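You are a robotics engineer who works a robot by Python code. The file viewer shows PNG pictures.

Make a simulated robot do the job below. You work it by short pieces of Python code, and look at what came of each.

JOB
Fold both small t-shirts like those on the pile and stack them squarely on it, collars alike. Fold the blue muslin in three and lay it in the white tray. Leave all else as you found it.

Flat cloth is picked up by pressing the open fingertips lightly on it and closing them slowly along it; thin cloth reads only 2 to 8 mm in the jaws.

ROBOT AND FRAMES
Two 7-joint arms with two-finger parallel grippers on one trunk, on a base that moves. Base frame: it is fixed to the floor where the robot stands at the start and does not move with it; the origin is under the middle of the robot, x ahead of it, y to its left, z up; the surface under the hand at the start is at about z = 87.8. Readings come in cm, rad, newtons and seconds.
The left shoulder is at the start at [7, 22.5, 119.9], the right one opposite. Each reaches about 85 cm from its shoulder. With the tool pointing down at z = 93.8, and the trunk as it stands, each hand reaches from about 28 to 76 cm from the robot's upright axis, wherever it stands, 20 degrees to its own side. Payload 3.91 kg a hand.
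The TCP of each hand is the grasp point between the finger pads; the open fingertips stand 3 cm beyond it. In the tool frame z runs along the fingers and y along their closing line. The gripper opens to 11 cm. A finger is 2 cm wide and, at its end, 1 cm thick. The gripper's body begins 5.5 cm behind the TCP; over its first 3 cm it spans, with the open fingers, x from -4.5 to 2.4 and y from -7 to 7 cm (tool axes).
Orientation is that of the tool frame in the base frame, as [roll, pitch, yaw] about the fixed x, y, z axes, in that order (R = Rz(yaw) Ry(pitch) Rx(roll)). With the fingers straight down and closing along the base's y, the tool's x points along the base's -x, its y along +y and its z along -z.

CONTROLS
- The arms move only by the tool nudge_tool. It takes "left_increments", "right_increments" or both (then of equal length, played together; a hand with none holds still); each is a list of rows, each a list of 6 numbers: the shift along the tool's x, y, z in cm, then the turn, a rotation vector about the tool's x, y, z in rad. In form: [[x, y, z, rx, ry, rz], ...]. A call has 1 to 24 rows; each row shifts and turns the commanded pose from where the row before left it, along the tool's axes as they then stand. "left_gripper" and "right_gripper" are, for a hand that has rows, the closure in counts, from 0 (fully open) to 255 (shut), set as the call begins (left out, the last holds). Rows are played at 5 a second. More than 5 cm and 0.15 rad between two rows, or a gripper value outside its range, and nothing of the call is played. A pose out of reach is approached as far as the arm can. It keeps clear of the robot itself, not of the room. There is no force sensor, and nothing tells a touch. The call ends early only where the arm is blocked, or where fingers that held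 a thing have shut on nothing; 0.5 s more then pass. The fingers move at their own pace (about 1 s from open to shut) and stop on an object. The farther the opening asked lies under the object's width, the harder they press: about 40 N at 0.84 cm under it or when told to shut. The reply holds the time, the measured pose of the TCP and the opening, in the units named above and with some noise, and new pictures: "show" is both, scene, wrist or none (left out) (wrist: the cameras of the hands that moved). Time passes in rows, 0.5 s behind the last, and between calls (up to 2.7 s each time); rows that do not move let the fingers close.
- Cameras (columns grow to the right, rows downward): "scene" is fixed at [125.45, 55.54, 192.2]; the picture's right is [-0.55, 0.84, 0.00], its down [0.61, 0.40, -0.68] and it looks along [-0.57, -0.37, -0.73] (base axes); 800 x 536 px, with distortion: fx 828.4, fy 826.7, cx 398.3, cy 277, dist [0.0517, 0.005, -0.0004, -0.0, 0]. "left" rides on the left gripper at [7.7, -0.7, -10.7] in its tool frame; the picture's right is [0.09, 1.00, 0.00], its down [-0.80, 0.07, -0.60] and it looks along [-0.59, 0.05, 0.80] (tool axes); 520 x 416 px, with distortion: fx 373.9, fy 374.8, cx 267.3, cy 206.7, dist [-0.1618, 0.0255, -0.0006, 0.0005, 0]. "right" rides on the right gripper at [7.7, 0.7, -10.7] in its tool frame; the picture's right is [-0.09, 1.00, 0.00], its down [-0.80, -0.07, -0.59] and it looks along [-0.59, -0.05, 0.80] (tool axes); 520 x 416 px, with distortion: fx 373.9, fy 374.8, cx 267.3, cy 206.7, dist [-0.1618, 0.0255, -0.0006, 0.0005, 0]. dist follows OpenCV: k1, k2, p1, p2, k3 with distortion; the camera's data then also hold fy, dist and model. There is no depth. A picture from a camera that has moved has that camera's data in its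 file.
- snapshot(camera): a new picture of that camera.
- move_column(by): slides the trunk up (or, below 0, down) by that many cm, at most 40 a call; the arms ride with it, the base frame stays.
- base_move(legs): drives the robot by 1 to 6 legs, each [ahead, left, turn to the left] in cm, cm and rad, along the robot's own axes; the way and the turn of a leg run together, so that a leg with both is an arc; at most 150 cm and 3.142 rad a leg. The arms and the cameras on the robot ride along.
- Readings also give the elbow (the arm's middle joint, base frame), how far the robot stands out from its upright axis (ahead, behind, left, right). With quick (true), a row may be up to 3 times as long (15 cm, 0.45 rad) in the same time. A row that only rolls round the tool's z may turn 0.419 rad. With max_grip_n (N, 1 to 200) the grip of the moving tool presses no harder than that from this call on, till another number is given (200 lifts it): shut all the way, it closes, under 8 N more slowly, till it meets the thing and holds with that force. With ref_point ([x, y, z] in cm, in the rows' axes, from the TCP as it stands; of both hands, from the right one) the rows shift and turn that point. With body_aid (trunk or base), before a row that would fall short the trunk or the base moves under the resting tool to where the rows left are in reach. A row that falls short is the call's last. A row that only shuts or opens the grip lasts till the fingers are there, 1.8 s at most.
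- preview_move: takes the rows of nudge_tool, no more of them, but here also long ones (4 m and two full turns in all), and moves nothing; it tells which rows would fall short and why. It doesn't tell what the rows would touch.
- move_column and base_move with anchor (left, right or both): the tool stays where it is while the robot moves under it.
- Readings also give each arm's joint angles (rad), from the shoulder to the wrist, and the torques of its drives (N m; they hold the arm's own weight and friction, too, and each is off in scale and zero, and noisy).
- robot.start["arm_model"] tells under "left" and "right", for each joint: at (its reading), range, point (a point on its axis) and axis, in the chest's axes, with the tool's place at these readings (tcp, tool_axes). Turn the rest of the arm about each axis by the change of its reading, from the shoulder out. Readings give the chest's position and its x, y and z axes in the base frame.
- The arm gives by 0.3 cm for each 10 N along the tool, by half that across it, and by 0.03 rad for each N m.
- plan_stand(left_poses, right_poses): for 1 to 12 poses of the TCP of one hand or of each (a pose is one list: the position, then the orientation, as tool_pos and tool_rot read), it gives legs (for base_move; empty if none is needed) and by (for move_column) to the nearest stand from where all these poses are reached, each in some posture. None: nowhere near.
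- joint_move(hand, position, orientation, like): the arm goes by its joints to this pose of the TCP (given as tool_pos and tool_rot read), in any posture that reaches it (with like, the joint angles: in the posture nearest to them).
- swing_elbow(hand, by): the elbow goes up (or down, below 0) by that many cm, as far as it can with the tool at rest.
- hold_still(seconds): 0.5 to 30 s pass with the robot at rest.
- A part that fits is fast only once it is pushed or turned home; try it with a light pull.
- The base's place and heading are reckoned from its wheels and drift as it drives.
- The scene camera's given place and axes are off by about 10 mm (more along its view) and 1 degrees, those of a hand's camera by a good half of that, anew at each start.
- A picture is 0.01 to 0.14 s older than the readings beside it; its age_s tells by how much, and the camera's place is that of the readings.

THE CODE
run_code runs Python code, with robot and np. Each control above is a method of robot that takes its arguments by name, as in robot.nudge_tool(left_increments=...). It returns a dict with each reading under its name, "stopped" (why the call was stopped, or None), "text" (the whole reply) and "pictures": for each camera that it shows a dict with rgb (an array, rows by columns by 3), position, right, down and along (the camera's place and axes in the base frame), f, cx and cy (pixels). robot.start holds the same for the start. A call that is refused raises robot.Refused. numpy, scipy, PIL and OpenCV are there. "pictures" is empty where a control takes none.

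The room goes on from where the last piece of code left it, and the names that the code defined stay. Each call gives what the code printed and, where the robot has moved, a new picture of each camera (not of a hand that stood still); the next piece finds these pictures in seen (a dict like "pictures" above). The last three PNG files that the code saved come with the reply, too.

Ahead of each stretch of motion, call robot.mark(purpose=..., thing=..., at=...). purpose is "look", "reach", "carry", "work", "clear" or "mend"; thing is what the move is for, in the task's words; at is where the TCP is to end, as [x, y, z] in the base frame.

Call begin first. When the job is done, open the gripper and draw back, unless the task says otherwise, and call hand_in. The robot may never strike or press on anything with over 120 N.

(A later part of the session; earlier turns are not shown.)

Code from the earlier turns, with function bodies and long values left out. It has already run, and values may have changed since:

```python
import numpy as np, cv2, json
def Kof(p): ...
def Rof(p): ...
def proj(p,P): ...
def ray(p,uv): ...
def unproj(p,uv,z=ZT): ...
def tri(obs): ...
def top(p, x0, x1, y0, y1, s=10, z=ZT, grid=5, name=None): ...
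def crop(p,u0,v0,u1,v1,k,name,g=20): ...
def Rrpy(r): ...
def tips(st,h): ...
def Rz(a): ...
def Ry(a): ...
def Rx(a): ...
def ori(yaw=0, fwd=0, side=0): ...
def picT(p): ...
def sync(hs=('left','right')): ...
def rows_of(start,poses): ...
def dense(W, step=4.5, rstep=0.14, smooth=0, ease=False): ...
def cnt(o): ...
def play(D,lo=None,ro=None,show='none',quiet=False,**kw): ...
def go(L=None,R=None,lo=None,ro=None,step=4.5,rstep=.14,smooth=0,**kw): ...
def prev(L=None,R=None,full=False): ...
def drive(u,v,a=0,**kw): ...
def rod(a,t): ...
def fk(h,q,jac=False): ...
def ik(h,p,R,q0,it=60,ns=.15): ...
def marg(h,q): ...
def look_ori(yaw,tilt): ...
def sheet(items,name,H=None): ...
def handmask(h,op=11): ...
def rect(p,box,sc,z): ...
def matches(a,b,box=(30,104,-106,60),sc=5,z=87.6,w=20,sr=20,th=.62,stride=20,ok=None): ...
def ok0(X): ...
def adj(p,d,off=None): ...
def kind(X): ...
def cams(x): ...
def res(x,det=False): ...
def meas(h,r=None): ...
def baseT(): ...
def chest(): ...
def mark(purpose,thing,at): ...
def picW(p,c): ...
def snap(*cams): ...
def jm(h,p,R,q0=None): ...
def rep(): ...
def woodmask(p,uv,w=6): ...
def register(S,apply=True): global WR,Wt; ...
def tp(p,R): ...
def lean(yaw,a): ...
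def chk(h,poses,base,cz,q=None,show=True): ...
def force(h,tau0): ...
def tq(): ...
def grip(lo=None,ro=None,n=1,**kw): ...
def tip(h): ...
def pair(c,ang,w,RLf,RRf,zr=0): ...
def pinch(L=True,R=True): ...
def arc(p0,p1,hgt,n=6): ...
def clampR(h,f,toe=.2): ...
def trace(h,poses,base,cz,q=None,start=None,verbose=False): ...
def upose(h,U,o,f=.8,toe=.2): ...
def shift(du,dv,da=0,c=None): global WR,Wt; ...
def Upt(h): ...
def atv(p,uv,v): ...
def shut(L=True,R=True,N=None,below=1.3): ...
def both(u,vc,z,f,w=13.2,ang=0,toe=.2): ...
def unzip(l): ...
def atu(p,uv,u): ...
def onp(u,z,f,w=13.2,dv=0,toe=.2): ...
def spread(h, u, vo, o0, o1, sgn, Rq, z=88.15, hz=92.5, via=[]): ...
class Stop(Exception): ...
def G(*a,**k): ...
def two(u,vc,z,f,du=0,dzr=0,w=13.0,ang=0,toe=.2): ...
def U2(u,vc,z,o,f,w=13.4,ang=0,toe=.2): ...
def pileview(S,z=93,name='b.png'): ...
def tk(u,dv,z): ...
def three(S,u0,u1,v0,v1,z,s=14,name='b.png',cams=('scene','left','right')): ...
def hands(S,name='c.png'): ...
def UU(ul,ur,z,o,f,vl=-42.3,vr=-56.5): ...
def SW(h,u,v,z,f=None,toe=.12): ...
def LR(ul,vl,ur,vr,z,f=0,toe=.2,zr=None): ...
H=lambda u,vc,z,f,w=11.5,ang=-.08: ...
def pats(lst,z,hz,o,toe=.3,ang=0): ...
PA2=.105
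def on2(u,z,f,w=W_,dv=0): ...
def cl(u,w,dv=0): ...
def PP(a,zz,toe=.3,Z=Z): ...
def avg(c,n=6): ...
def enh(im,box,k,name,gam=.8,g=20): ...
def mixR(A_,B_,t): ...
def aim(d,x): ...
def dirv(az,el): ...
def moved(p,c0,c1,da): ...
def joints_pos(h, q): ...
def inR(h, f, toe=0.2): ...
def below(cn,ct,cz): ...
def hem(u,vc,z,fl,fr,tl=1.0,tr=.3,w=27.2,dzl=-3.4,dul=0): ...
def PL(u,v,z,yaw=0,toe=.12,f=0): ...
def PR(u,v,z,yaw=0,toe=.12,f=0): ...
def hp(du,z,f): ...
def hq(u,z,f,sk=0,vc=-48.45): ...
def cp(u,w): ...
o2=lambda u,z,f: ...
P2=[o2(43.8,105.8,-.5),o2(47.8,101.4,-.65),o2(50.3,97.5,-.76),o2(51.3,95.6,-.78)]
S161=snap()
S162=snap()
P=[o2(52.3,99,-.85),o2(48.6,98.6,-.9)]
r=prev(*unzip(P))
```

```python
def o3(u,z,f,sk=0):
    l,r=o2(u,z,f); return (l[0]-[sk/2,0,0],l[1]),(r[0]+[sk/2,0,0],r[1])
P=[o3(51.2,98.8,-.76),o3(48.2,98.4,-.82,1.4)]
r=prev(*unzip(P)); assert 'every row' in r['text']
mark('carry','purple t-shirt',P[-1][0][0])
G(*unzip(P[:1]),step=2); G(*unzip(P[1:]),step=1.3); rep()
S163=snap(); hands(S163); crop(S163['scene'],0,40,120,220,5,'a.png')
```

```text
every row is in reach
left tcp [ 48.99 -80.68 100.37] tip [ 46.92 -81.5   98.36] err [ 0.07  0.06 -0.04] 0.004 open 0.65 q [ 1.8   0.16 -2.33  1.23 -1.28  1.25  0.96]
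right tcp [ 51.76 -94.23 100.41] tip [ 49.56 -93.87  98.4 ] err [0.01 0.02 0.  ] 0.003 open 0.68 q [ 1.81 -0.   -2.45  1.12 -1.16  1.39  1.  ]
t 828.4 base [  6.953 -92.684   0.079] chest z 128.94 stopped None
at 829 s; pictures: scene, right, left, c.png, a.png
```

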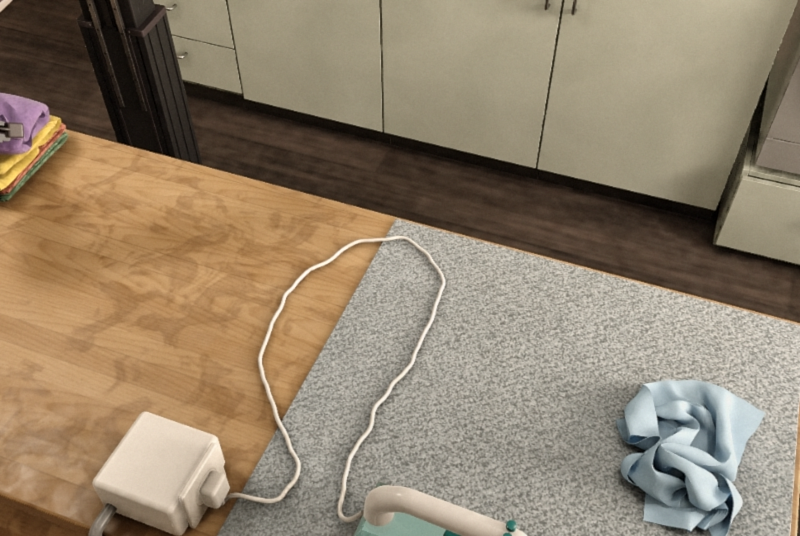

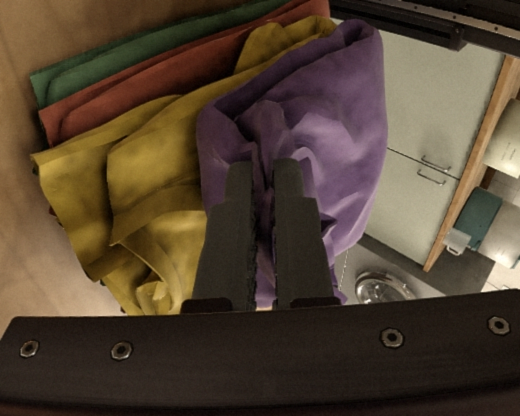

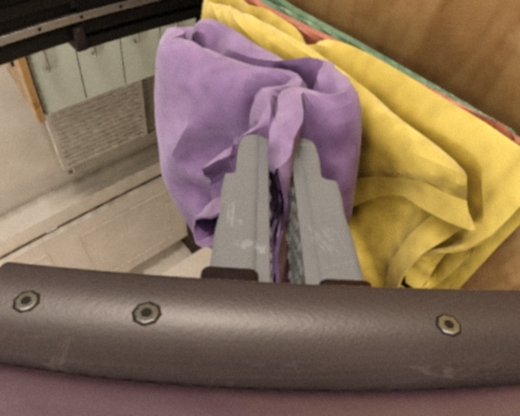

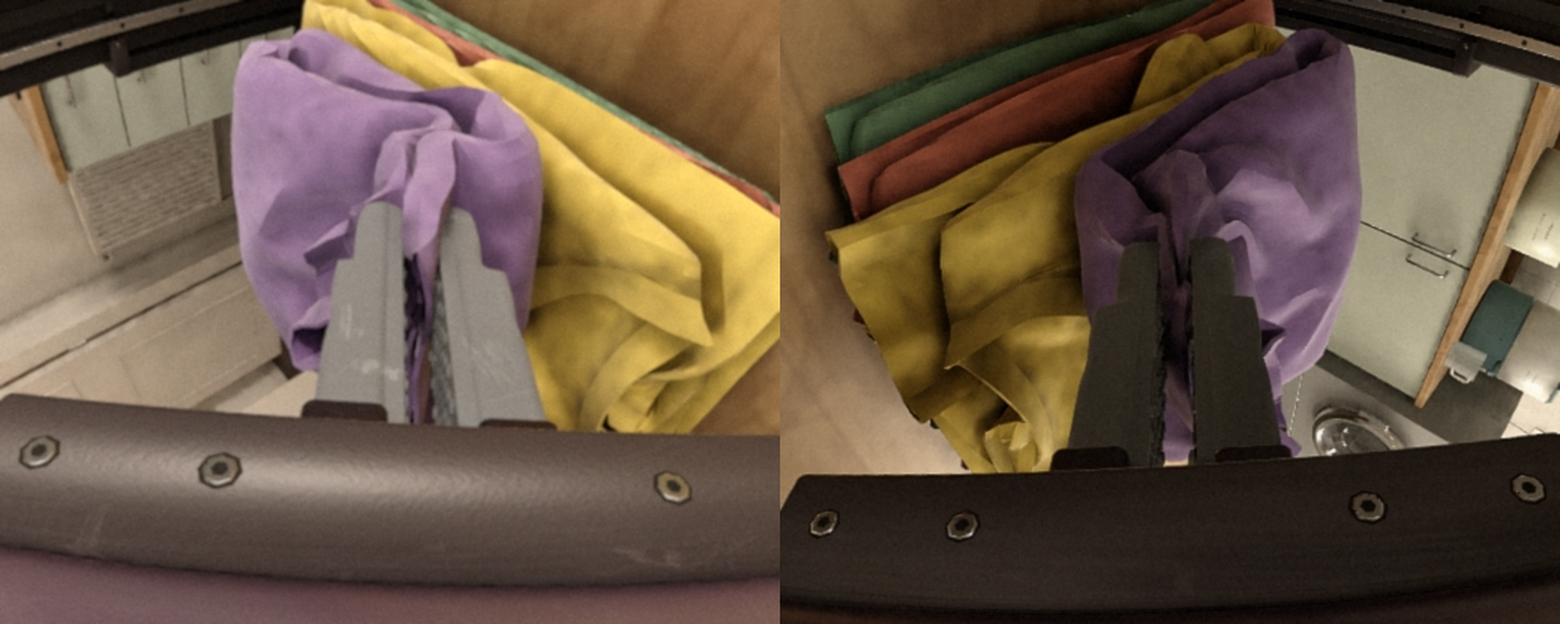

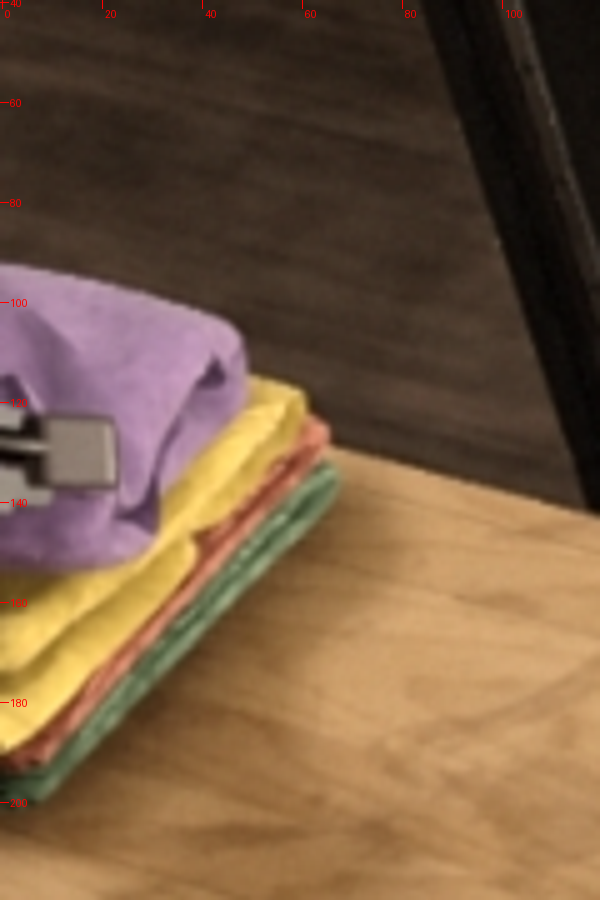

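```python
def o4(u,z,f,sk=0,dzl=0):
    l,r=o2(u,z,f); return (l[0]-[sk/2,0,dzl/2],l[1]),(r[0]+[sk/2,0,dzl/2],r[1])
P0=[o4(46.5,104.5,-.6,1),o4(41.5,110.5,-.3,1,.5),o4(37,113.8,-.1,1,1),o4(35,112.8,-.08,1,1)]
P1=[o4(35.2,109.4,-.12,1,1),o4(38,109.1,-.22,1,1),o4(41.5,108.3,-.36,1,.9)]
r=prev(*unzip(P0+P1)); assert 'every row' in r['text']
mark('mend','purple t-shirt',P1[-1][0][0])
G(*unzip(P0),step=3,smooth=1); G(*unzip(P1[:1]),step=1.8); G(*unzip(P1[1:]),step=2,smooth=1); rep()
S164=snap(); hands(S164); crop(S164['scene'],0,40,120,220,5,'a.png')
```

```text
every row is in reach
left tcp [ 41.35 -81.47 110.58] tip [ 40.4  -82.18 107.82] err [ 0.04  0.08 -0.02] 0.004 open 0.65 q [ 2.05  0.66 -1.9   2.05 -1.2   0.69  1.5 ]
right tcp [ 43.82 -94.96 111.55] tip [ 42.73 -94.48 108.79] err [0.07 0.11 0.05] 0.005 open 0.68 q [ 2.07  0.55 -1.9   1.96 -1.18  0.74  1.49]
t 839.0 base [  6.953 -92.684   0.079] chest z 129.02 stopped None
at 840 s; pictures: scene, right, left, c.png, a.png
```

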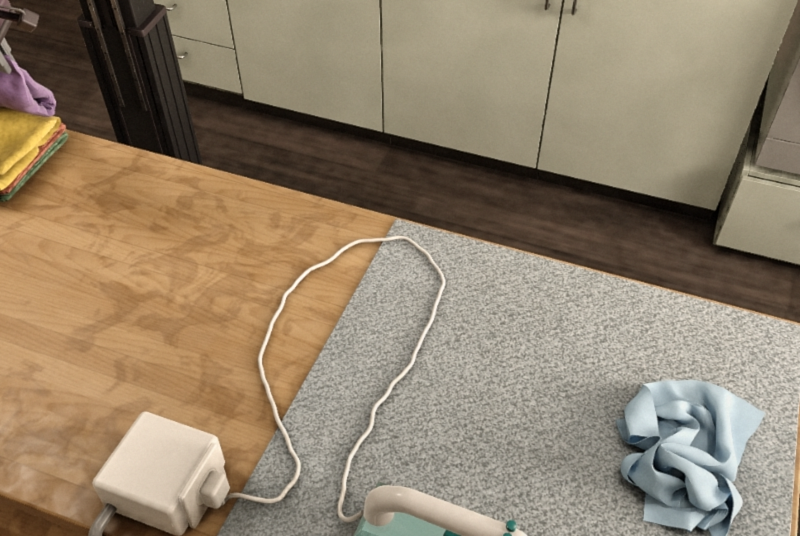

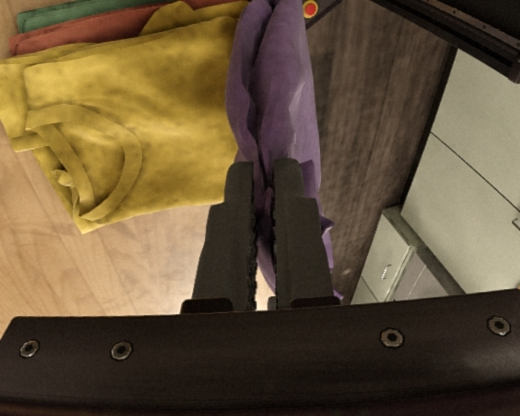

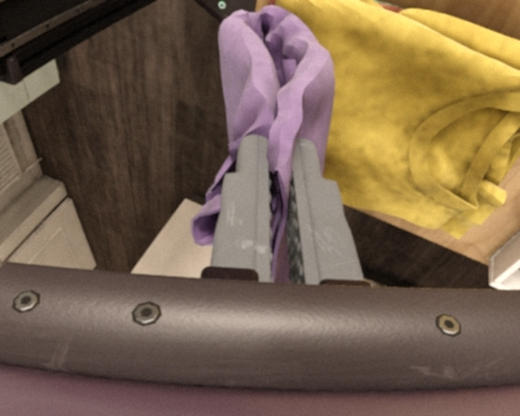

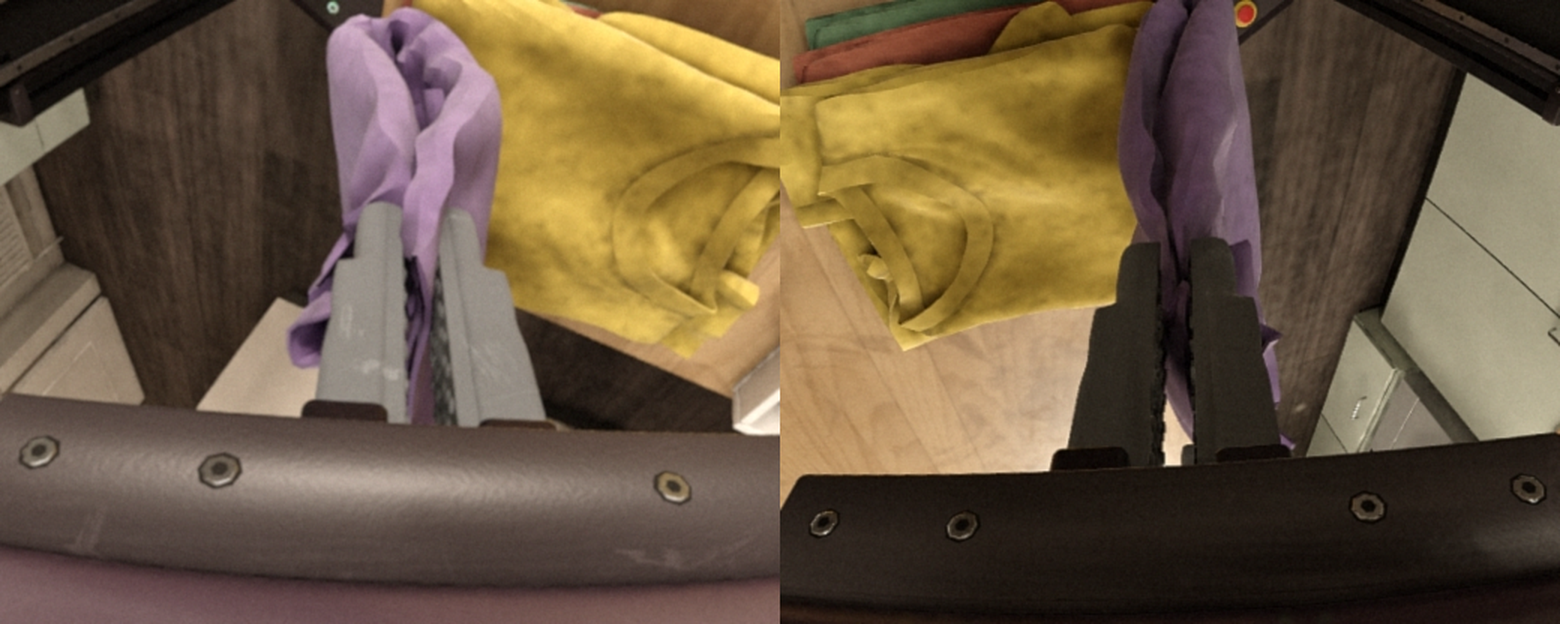

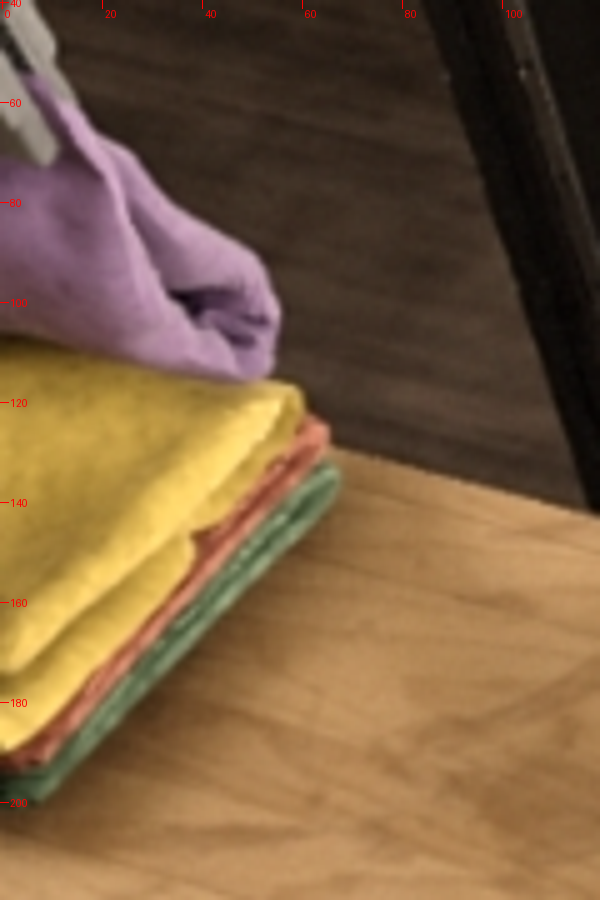

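```python
for S,a,b in[(S164,(240,14),(54,106)),(S164,(262,25),(47,104)),(S161,(290,8),(49,112)),(S161,(292,40),(43,104))]:
    X,e=tri([(S['left'],a),(S['scene'],b)]);print(X.round(1),np.round(e,2))
print([unproj(S164['right'],(280,0),z).round(1) for z in(92,94,96)],[unproj(S161['right'],(250,12),z).round(1) for z in(94,96)])
```

```text
[ 33.  -83.1  94.1] [0.16 0.16]
[ 35.4 -82.3  96.2] [0.01 0.01]
[ 36.1 -81.6  95.2] [0.1 0.1]
[ 36.8 -82.3  97.2] [0.42 0.42]
[array([[ 35. , -96.7,  92. ]]), array([[ 35.9, -97.3,  94. ]]), array([[ 36.8, -97.9,  96. ]])] [array([[ 36.9, -96.8,  94. ]]), array([[ 37.5, -97.5,  96. ]])]
at 840 s; pictures: none, as the robot has not moved
```

```python
def o5(u,z,f,sk=0,dzl=0,dv=0):
    l,r=o4(u,z,f,sk,dzl); return (l[0]+[0,dv,0],l[1]),(r[0]+[0,dv,0],r[1])
P0=[o5(37.3,110.3,-.18,1,.7,.2),o5(35.3,111.3,-.1,1,.3,.7),o5(35.3,111.3,-.1,1,.3,.7),o5(35.4,109.5,-.12,1,.3,.7)]
P1=[o5(38.2,109.1,-.22,1,.4,.65),o5(41.6,108.2,-.36,1,.4,.6),o5(46,105.4,-.55,1,.3,.45),o5(49.2,101.4,-.68,.9,.1,.3),o5(50.7,97.6,-.76,.8,0,.15),o5(50.8,95.8,-.78,.7,0,.1)]
r=prev(*unzip(P0+P1)); assert 'every row' in r['text']
mark('carry','purple t-shirt',P1[-1][0][0])
G(*unzip(P0),step=1.8); G(*unzip(P1),step=2.2,smooth=1); rep()
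S165=snap(); hands(S165); crop(S165['scene'],0,40,120,220,5,'a.png')
```

```text
every row is in reach
left tcp [ 51.89 -80.29  97.88] tip [ 49.92 -81.09  95.77] err [ 0.1   0.08 -0.01] 0.009 open 0.65 q [ 1.76  0.06 -2.45  1.09 -1.16  1.31  0.96]
right tcp [ 54.09 -93.9   97.86] tip [ 51.98 -93.52  95.76] err [ 0.17 -0.01 -0.03] 0.005 open 0.68 q [ 1.74 -0.06 -2.53  0.98 -1.09  1.42  1.  ]
t 845.2 base [  6.953 -92.684   0.079] chest z 128.95 stopped None
at 846 s; pictures: scene, right, left, c.png, a.png
```

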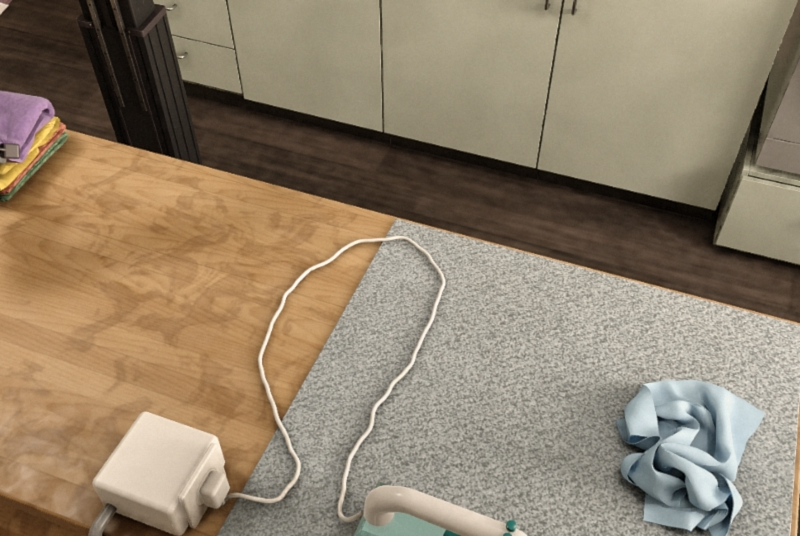

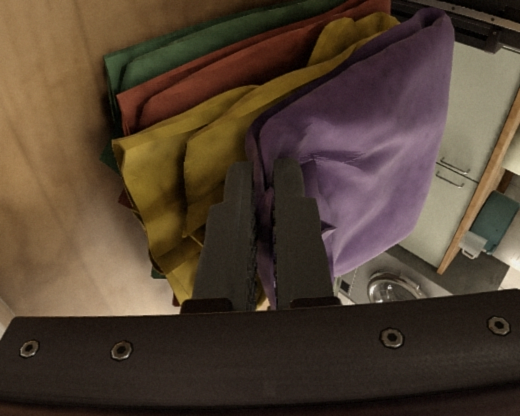

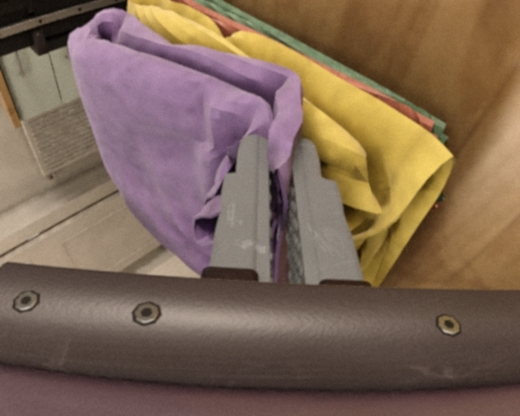

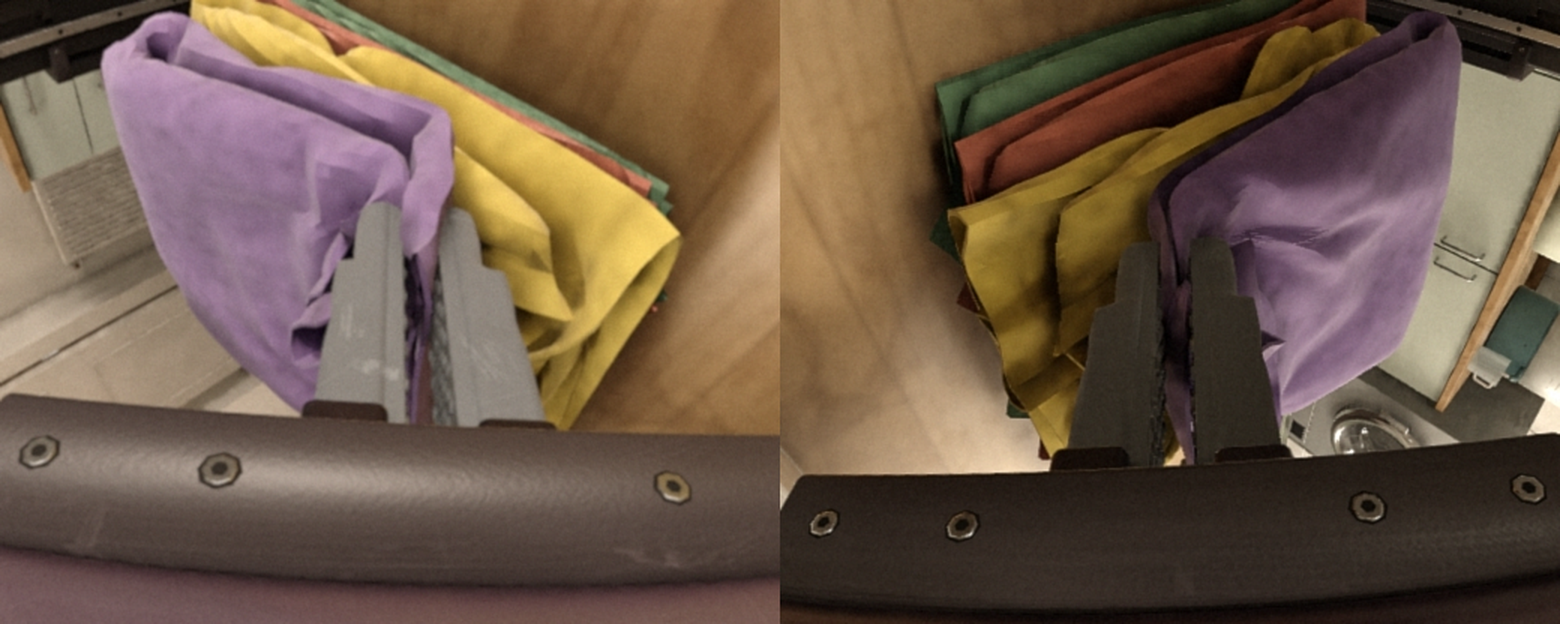

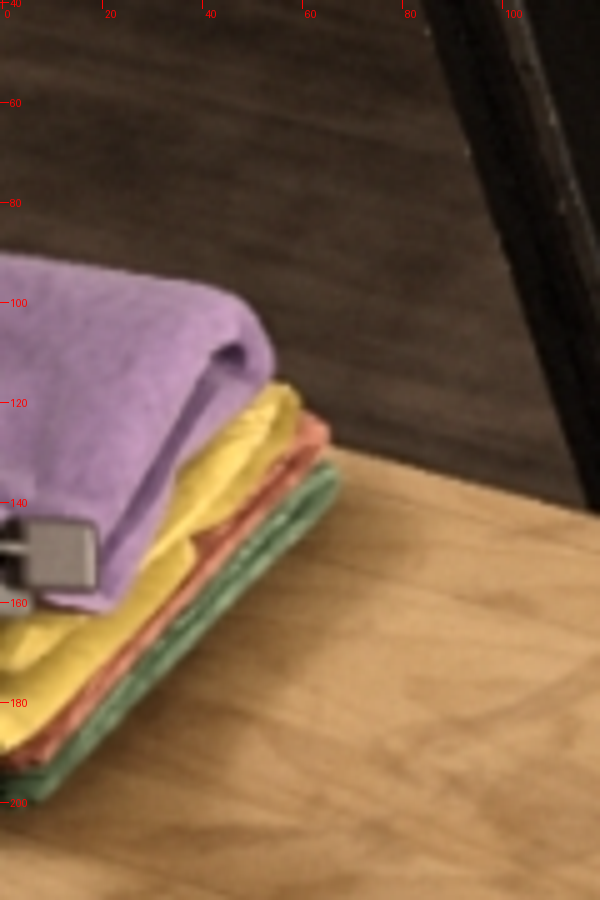

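```python
mark('clear','purple t-shirt',(48,-78,116))
a=o5(51.0,96.7,-.76,.7)
P=[o2(55.3,101.5,-.6),o2(53,108,-.25),on2(47,114,0,w=20)]
r=prev(*unzip([a]+P)); assert 'every row' in r['text']
play({'left':[a[0],a[0]],'right':[a[1],a[1]]},3.4,3.4,max_grip_n=200,quiet=True)
G(*unzip(P[:1]),step=2.5); G(*unzip(P[1:]),5.5,5.5,step=3.8,smooth=1); rep()
S166=snap(); pileview(S166,96); hands(S166); crop(S166['scene'],0,40,120,220,5,'a.png')
```

```text
every row is in reach
left tcp [ 45.68 -77.36 117.06] tip [ 45.75 -77.95 114.12] err [-0.21  0.1   0.12] 0.003 open 5.44 q [ 2.29  0.79 -1.9   2.13 -1.26  0.56  1.41]
right tcp [ 47.9  -98.51 117.15] tip [ 47.84 -97.92 114.21] err [-0.21  0.03  0.21] 0.004 open 5.47 q [ 2.32  0.7  -1.93  2.09 -1.18  0.58  1.44]
t 851.2 base [  6.953 -92.684   0.079] chest z 128.95 stopped None
at 851 s; pictures: scene, right, left, b.png, c.png, a.png
```

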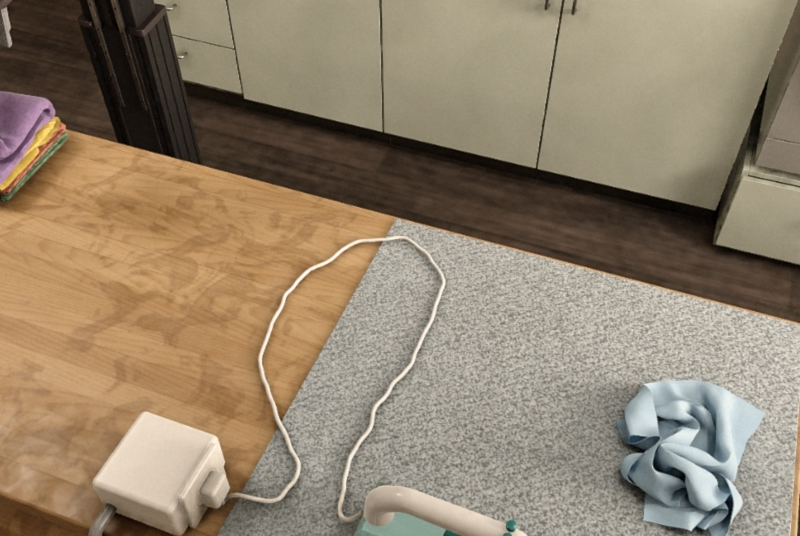

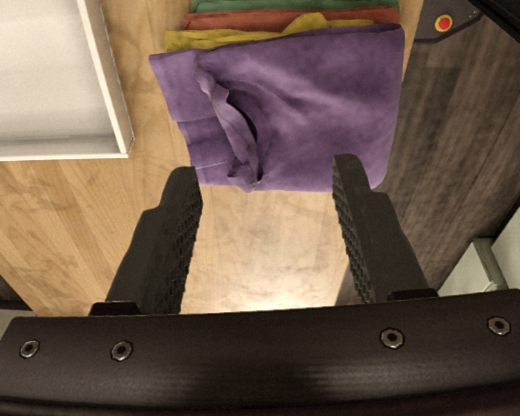

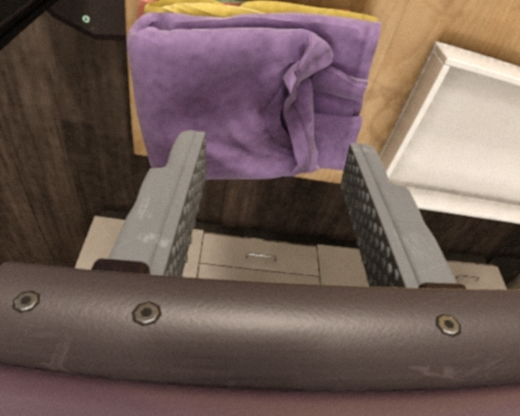

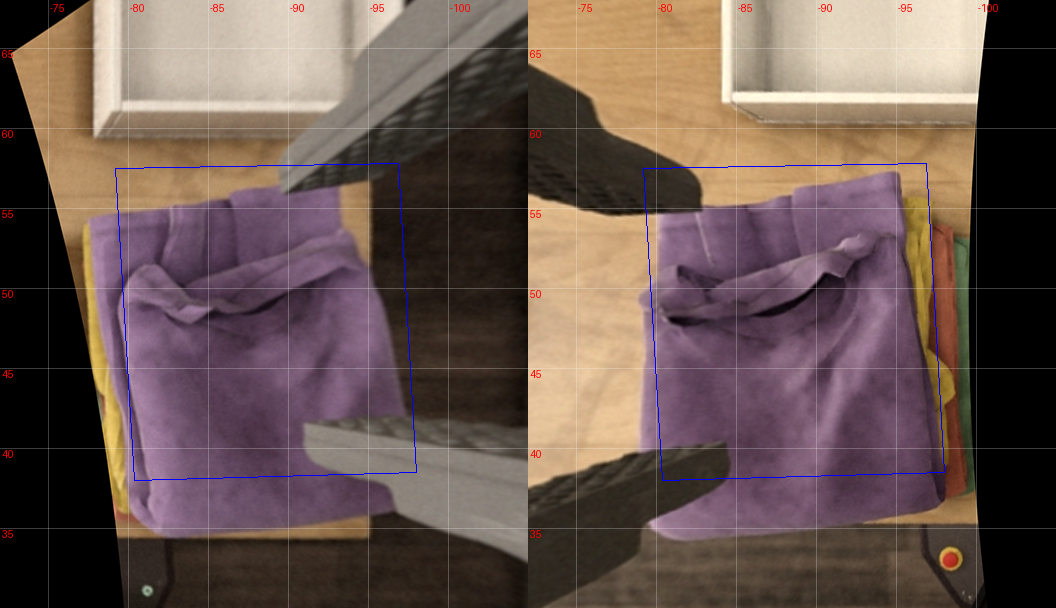

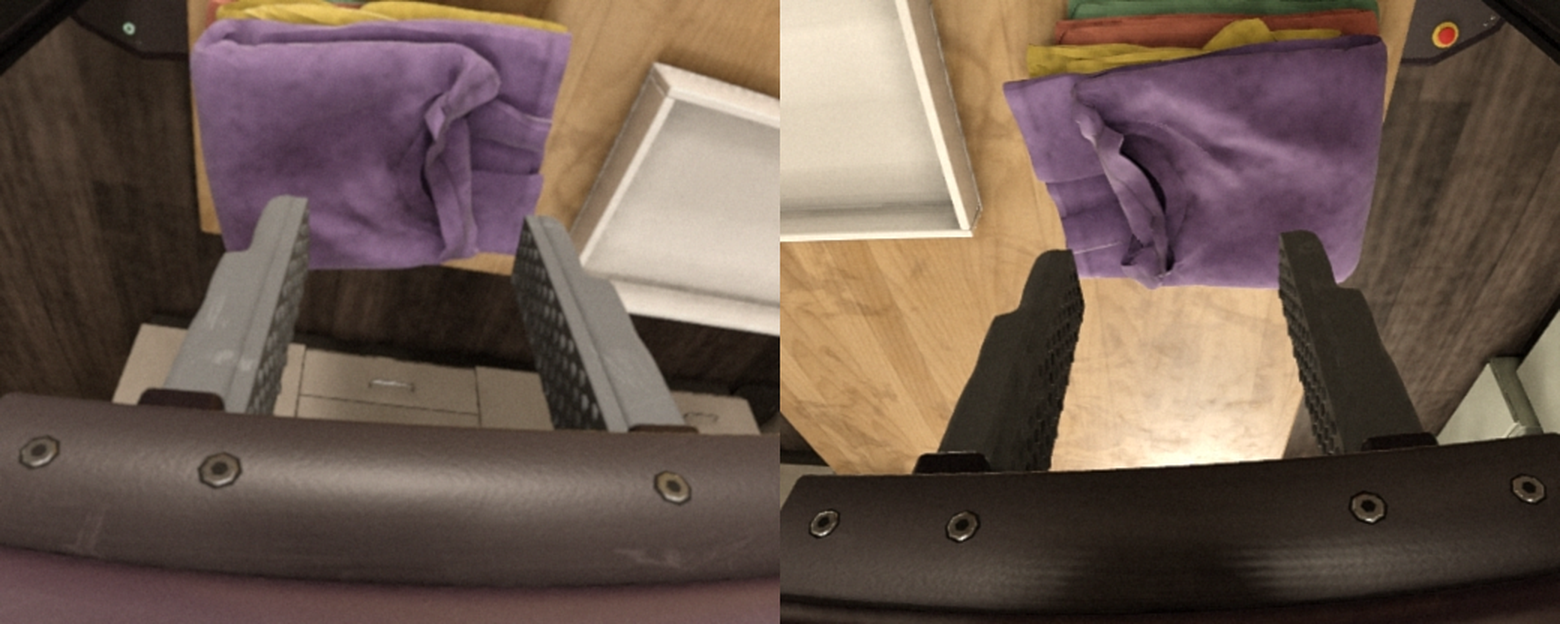

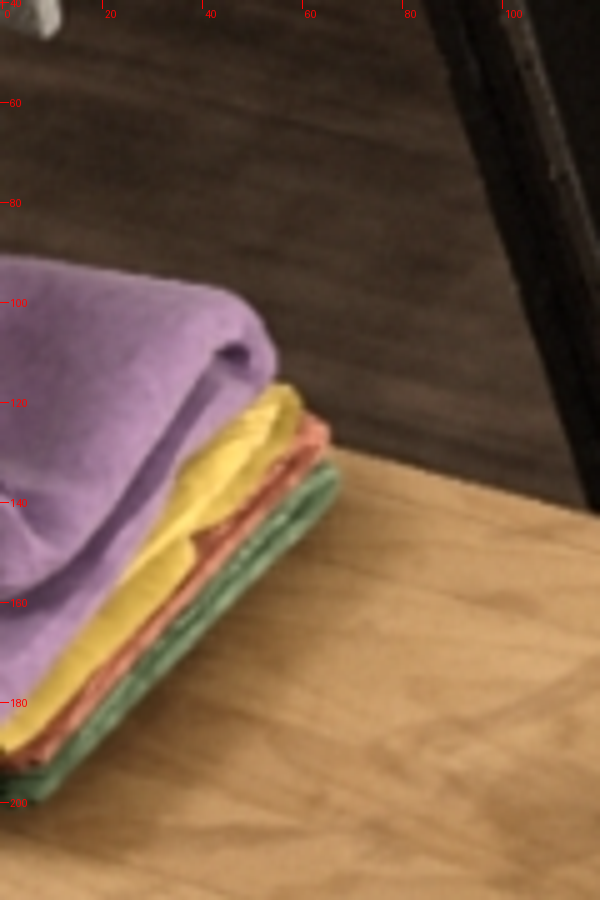

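```python
rep()
```

```text
left tcp [ 45.68 -77.36 117.06] tip [ 45.75 -77.95 114.12] err [-0.21  0.1   0.12] 0.003 open 5.44 q [ 2.29  0.79 -1.9   2.13 -1.26  0.56  1.41]
right tcp [ 47.9  -98.51 117.15] tip [ 47.84 -97.92 114.21] err [-0.21  0.03  0.21] 0.004 open 5.47 q [ 2.32  0.7  -1.93  2.09 -1.18  0.58  1.44]
t 851.2 base [  6.953 -92.684   0.079] chest z 128.95 stopped None
at 851 s; pictures: none, as the robot has not moved
```

```python
S=snap('scene','left','right')
```

```text
(p, x0, x1, y0, y1, s=10, z=87.8, grid=5, name=None)
at 851 s; pictures: none, as the robot has not moved
```

```python
S170=S
enh(avg('scene'),(0,60,240,260),5,'a.png')
pileview(S,97)
hands(S)
```

```text
at 851 s; pictures: b3.png, b.png, c.png
```

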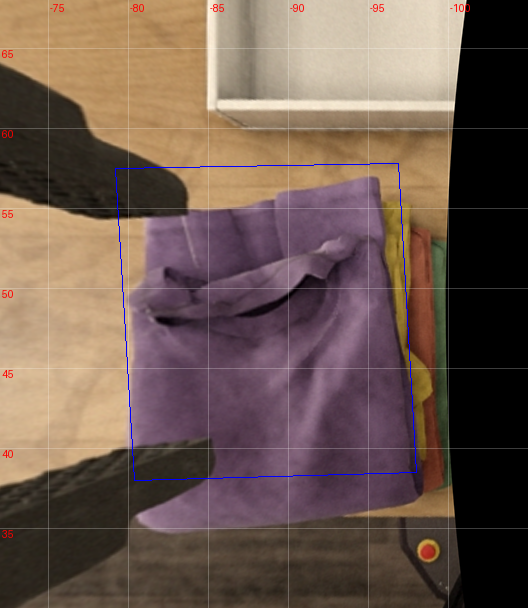

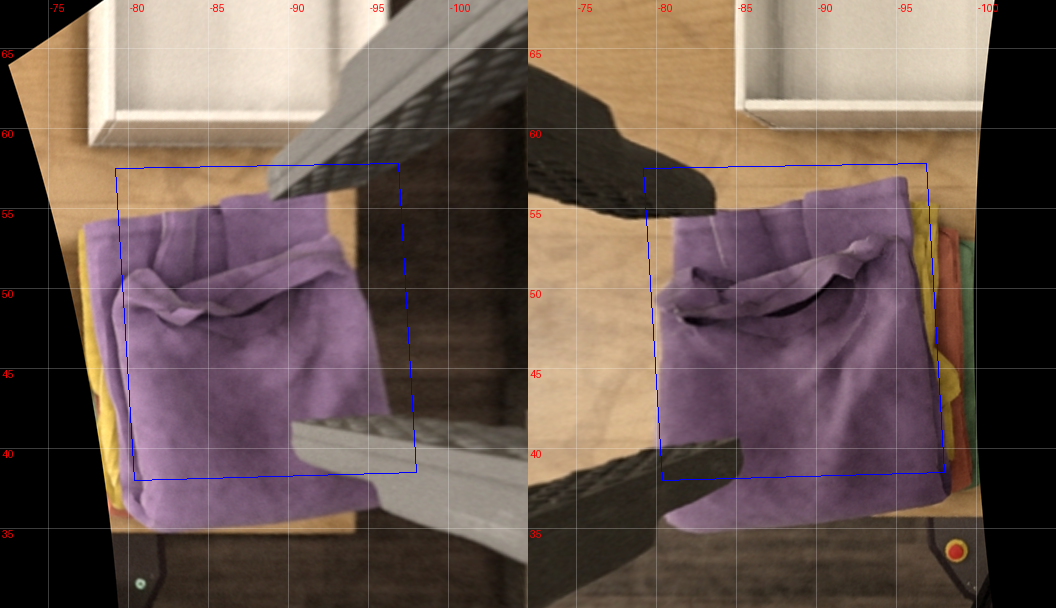

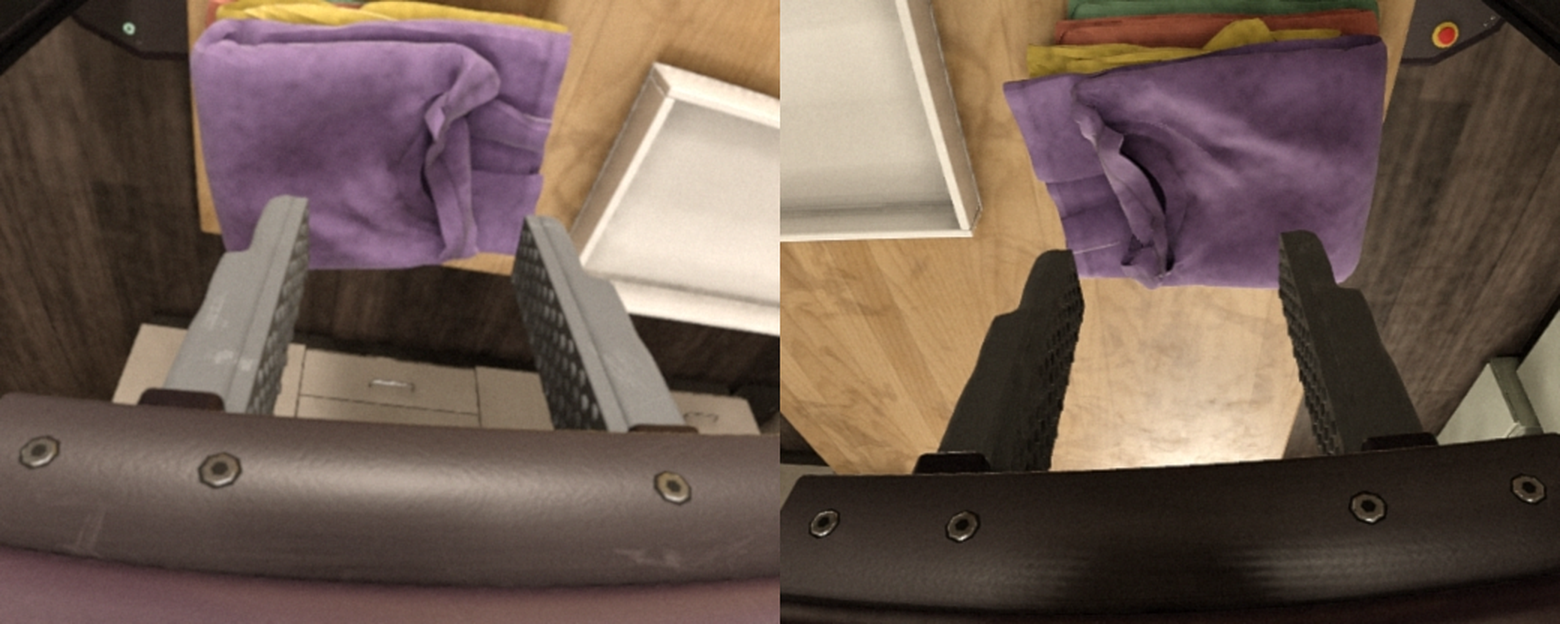

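```python
enh(avg('scene'),(20,70,180,200),7,'a.png')
enh(avg('left'),(115,0,395,190),4,'b.png')
enh(avg('right'),(135,0,415,200),4,'c.png')
```

```text
at 851 s; pictures: a.png, b.png, c.png
```

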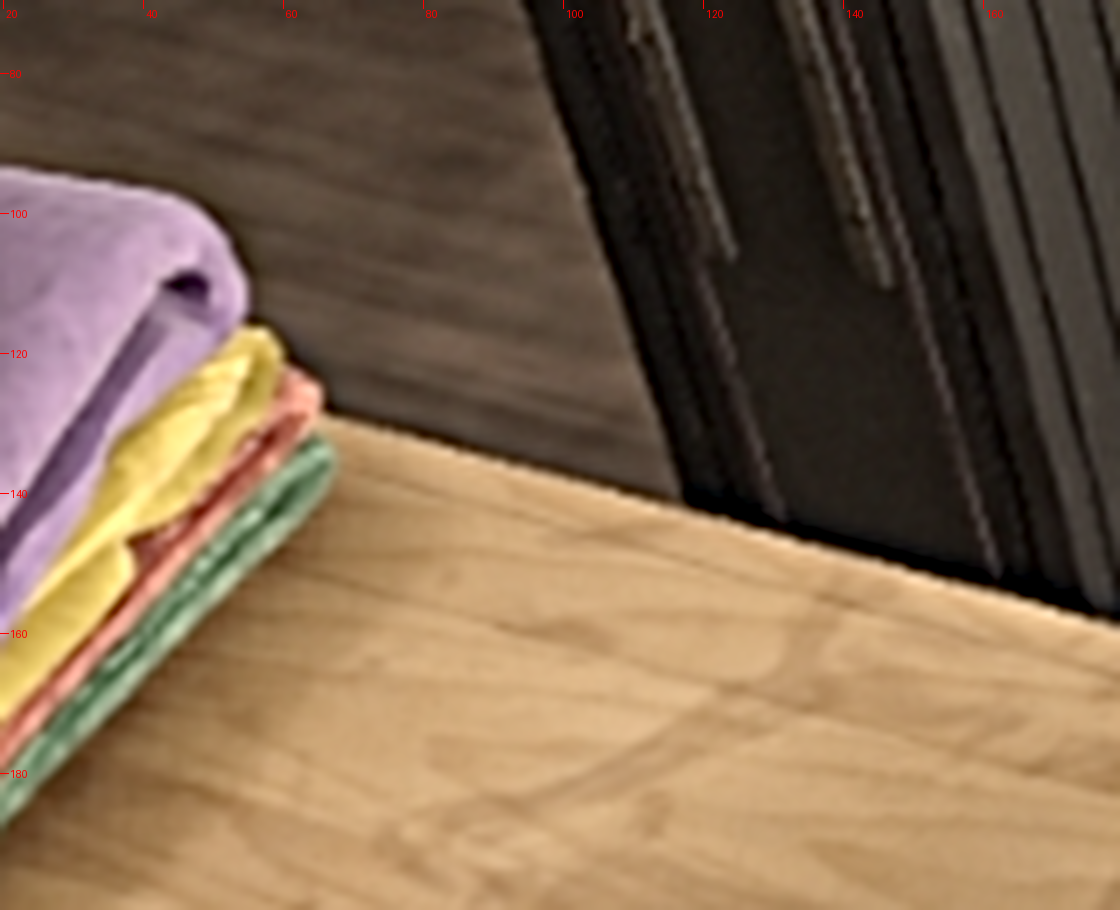

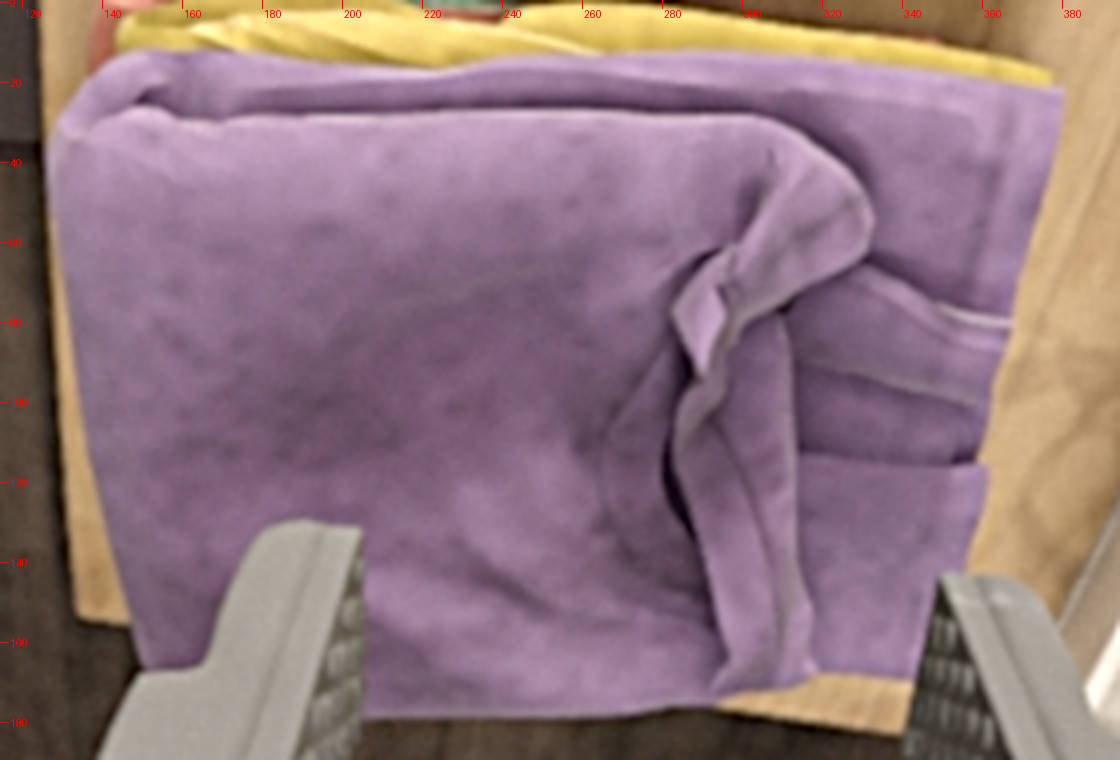

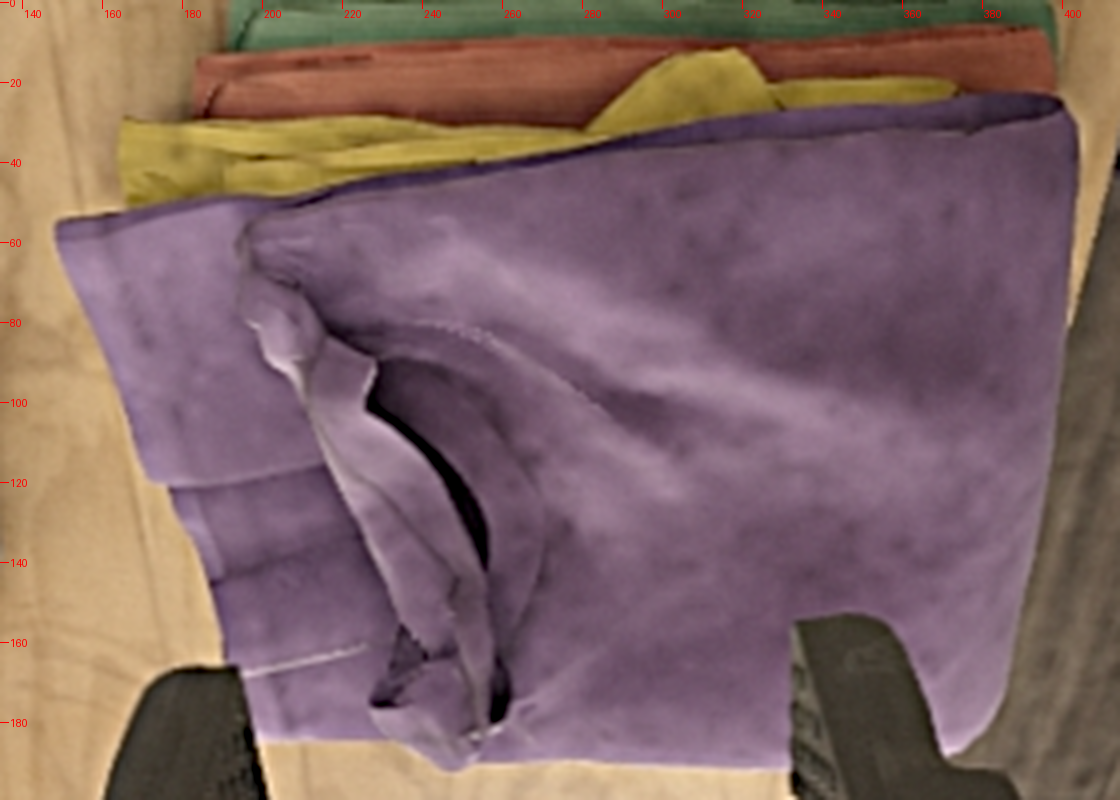

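```python
L_,R_=S['left'],S['right']
for n,a,b in [('hem step',(361,115.5),(172,120)),('L shoulder',(333,55),(227,176)),('collar L',(292,93),(252,184)),('front collar low',(265,115),(271,130)),('hem seam',(367,80),(195,167)),('hem far-left',(380,22),(198,184)),('near-left top',(129,35),(372,188))]:
    X,e=tri([(L_,a),(R_,b)]);print(n,X.round(1),np.round(e,2))
# dense plane sweep
def sweep(pa,pb,box,zs,s=8,w=15):
    u0,u1,v0,v1=box;sc=[]
    def g(p,z):
        im=top(p,u0,u1,v0,v1,s=s,z=z).astype(np.float32).mean(2);im=cv2.GaussianBlur(im,(0,0),1.0);return im-cv2.GaussianBlur(im,(0,0),5)
    for z in zs:
        a,b=g(pa,z),g(pb,z);f=lambda x:cv2.GaussianBlur(x,(0,0),w/2)
        sc.append(f(a*b)/np.sqrt(f(a*a)*f(b*b)+1e-6))
    sc=np.array(sc);return zs[sc.argmax(0)],sc.max(0)
Zm,C=sweep(L_,R_,(34,58,-98,-78),np.arange(93,102,.1))
for u in range(56,35,-2):
    print(u,' '.join((f'{Zm[int((58-u)*8),int((-78-v)*8)]:5.1f}' if C[int((58-u)*8),int((-78-v)*8)]>.4 else '   . ') for v in range(-80,-97,-2)))
```

```text
hem step [ 56.6 -87.4  94.2] [0.07 0.07]
L shoulder [ 51.5 -81.2  95.7] [0.03 0.03]
collar L [ 48.5 -83.4  99.3] [0.15 0.15]
front collar low [ 46.9 -87.7  96.5] [0.05 0.05]
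hem seam [ 54.9 -82.7  96. ] [0.16 0.16]
hem far-left [ 55.1 -78.2  93.8] [0.07 0.07]
near-left top [ 35.6 -81.3  97.8] [0.37 0.37]
56    .   93.0  93.0  96.5  94.5  94.5    .     .     . 
54    .     .     .   96.4  94.6  95.7  95.7  95.9  94.5
52    .   96.7  95.6  95.8  95.9  96.8    .     .   94.5
50    .     .   96.4  96.1  96.4  96.9  97.1  96.1    . 
48 100.2  96.8  96.5  96.7  96.5  96.4  96.5  96.9    . 
46    .   97.0  96.9  96.6  96.5  97.0  97.0  97.5    . 
44  95.9  97.6  97.0  96.8  96.8  97.1  97.2  97.4  96.4
42    .     .     .     .   97.0  97.1    .   97.5    . 
40    .     .     .     .   97.1  97.1    .   93.2    . 
38    .     .     .     .   98.0    .     .     .     . 
36    .   97.1  97.4  95.9    .     .     .   93.0  97.9
at 851 s; pictures: none, as the robot has not moved
```

```python
print(PA2)
def SP(u,z,w=10,toe=.35,f=0,dr=1.3):
    a=list(cl(u,w));a[2]+=dr;a[3]+=dr*PA2
    Z=Rz(PA2)
    return (tp((a[0],a[1],z),Z@clampR('left',f,toe)),tp((a[2],a[3],z),Z@clampR('right',f,toe)))
P1=[SP(43,103),SP(44.2,97.6),SP(46,96.9),SP(49,96.5),SP(52,96.0),SP(53.5,95.6)]
r=prev(*unzip(P1))
print([np.round(x[0][0]+3*x[0][1][:,2],1) for x in P1]);print([np.round(x[1][0]+3*x[1][1][:,2],1) for x in P1])
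```

```text
0.105
every row is in reach
[array([ 42.5, -83.4, 103. ]), array([ 43.7, -83.3,  97.6]), array([ 45.5, -83.1,  96.9]), array([ 48.5, -82.8,  96.5]), array([ 51.5, -82.5,  96. ]), array([ 53. , -82.3,  95.6])]
[array([ 44.8, -93.3, 103. ]), array([ 46. , -93.1,  97.6]), array([ 47.8, -92.9,  96.9]), array([ 50.8, -92.6,  96.5]), array([ 53.8, -92.3,  96. ]), array([ 55.3, -92.2,  95.6])]
at 851 s; pictures: scene
```

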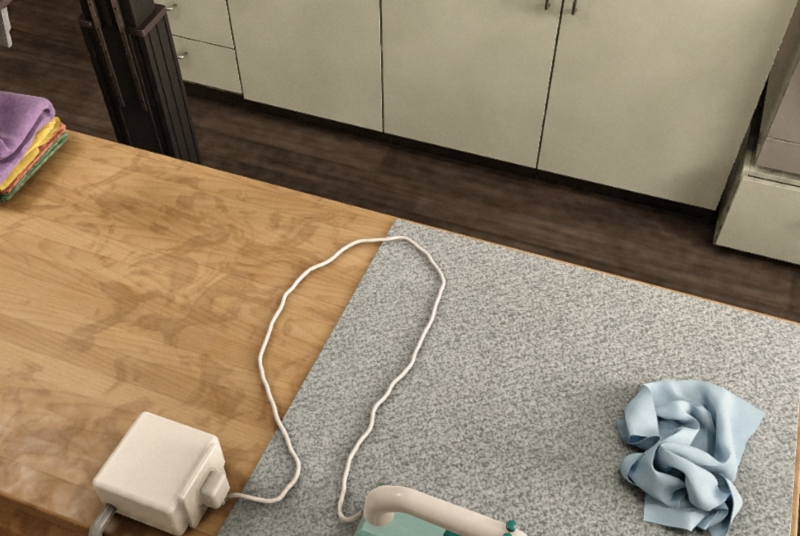

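```python
mark('work','purple t-shirt collar (smooth flat)',(53,-82.3,98))
G(*unzip([SP(43.2,104),SP(44.2,98)]),1.2,1.2,step=3.5,max_grip_n=200)
D=[SP(45,97.2),SP(46,96.9),SP(47.2,96.7),SP(48.4,96.6),SP(49.6,96.4),SP(50.8,96.2),SP(52,96.0),SP(53,95.6),SP(53.2,95.0),SP(53.2,94.8),SP(53.2,94.8),SP(53.2,96.5),SP(53,99.5)]
Lp,Rp=unzip(D);play({'left':Lp,'right':Rp})
G(*unzip([on2(49,110,0,w=17)]),4.5,4.5,step=3.5)
S=S171=snap('scene','left','right');pileview(S,96);hands(S)
```

```text
left tcp [ 52.48 -81.25 102.38] tip [ 52.59 -82.28  99.56] err [0.11 0.12 0.06] 0.004 open 1.22 q [ 1.91  0.66 -2.05  1.9  -0.9   0.27  1.29]
right tcp [ 55.04 -93.19 102.4 ] tip [ 54.93 -92.18  99.58] err [0.11 0.04 0.08] 0.005 open 1.19 q [ 1.92  0.54 -2.08  1.8  -0.85  0.33  1.3 ]
t 856.9 base [  6.953 -92.684   0.079] chest z 128.88 stopped None
at 859 s; pictures: scene, right, left, b3.png, b.png, c.png
```

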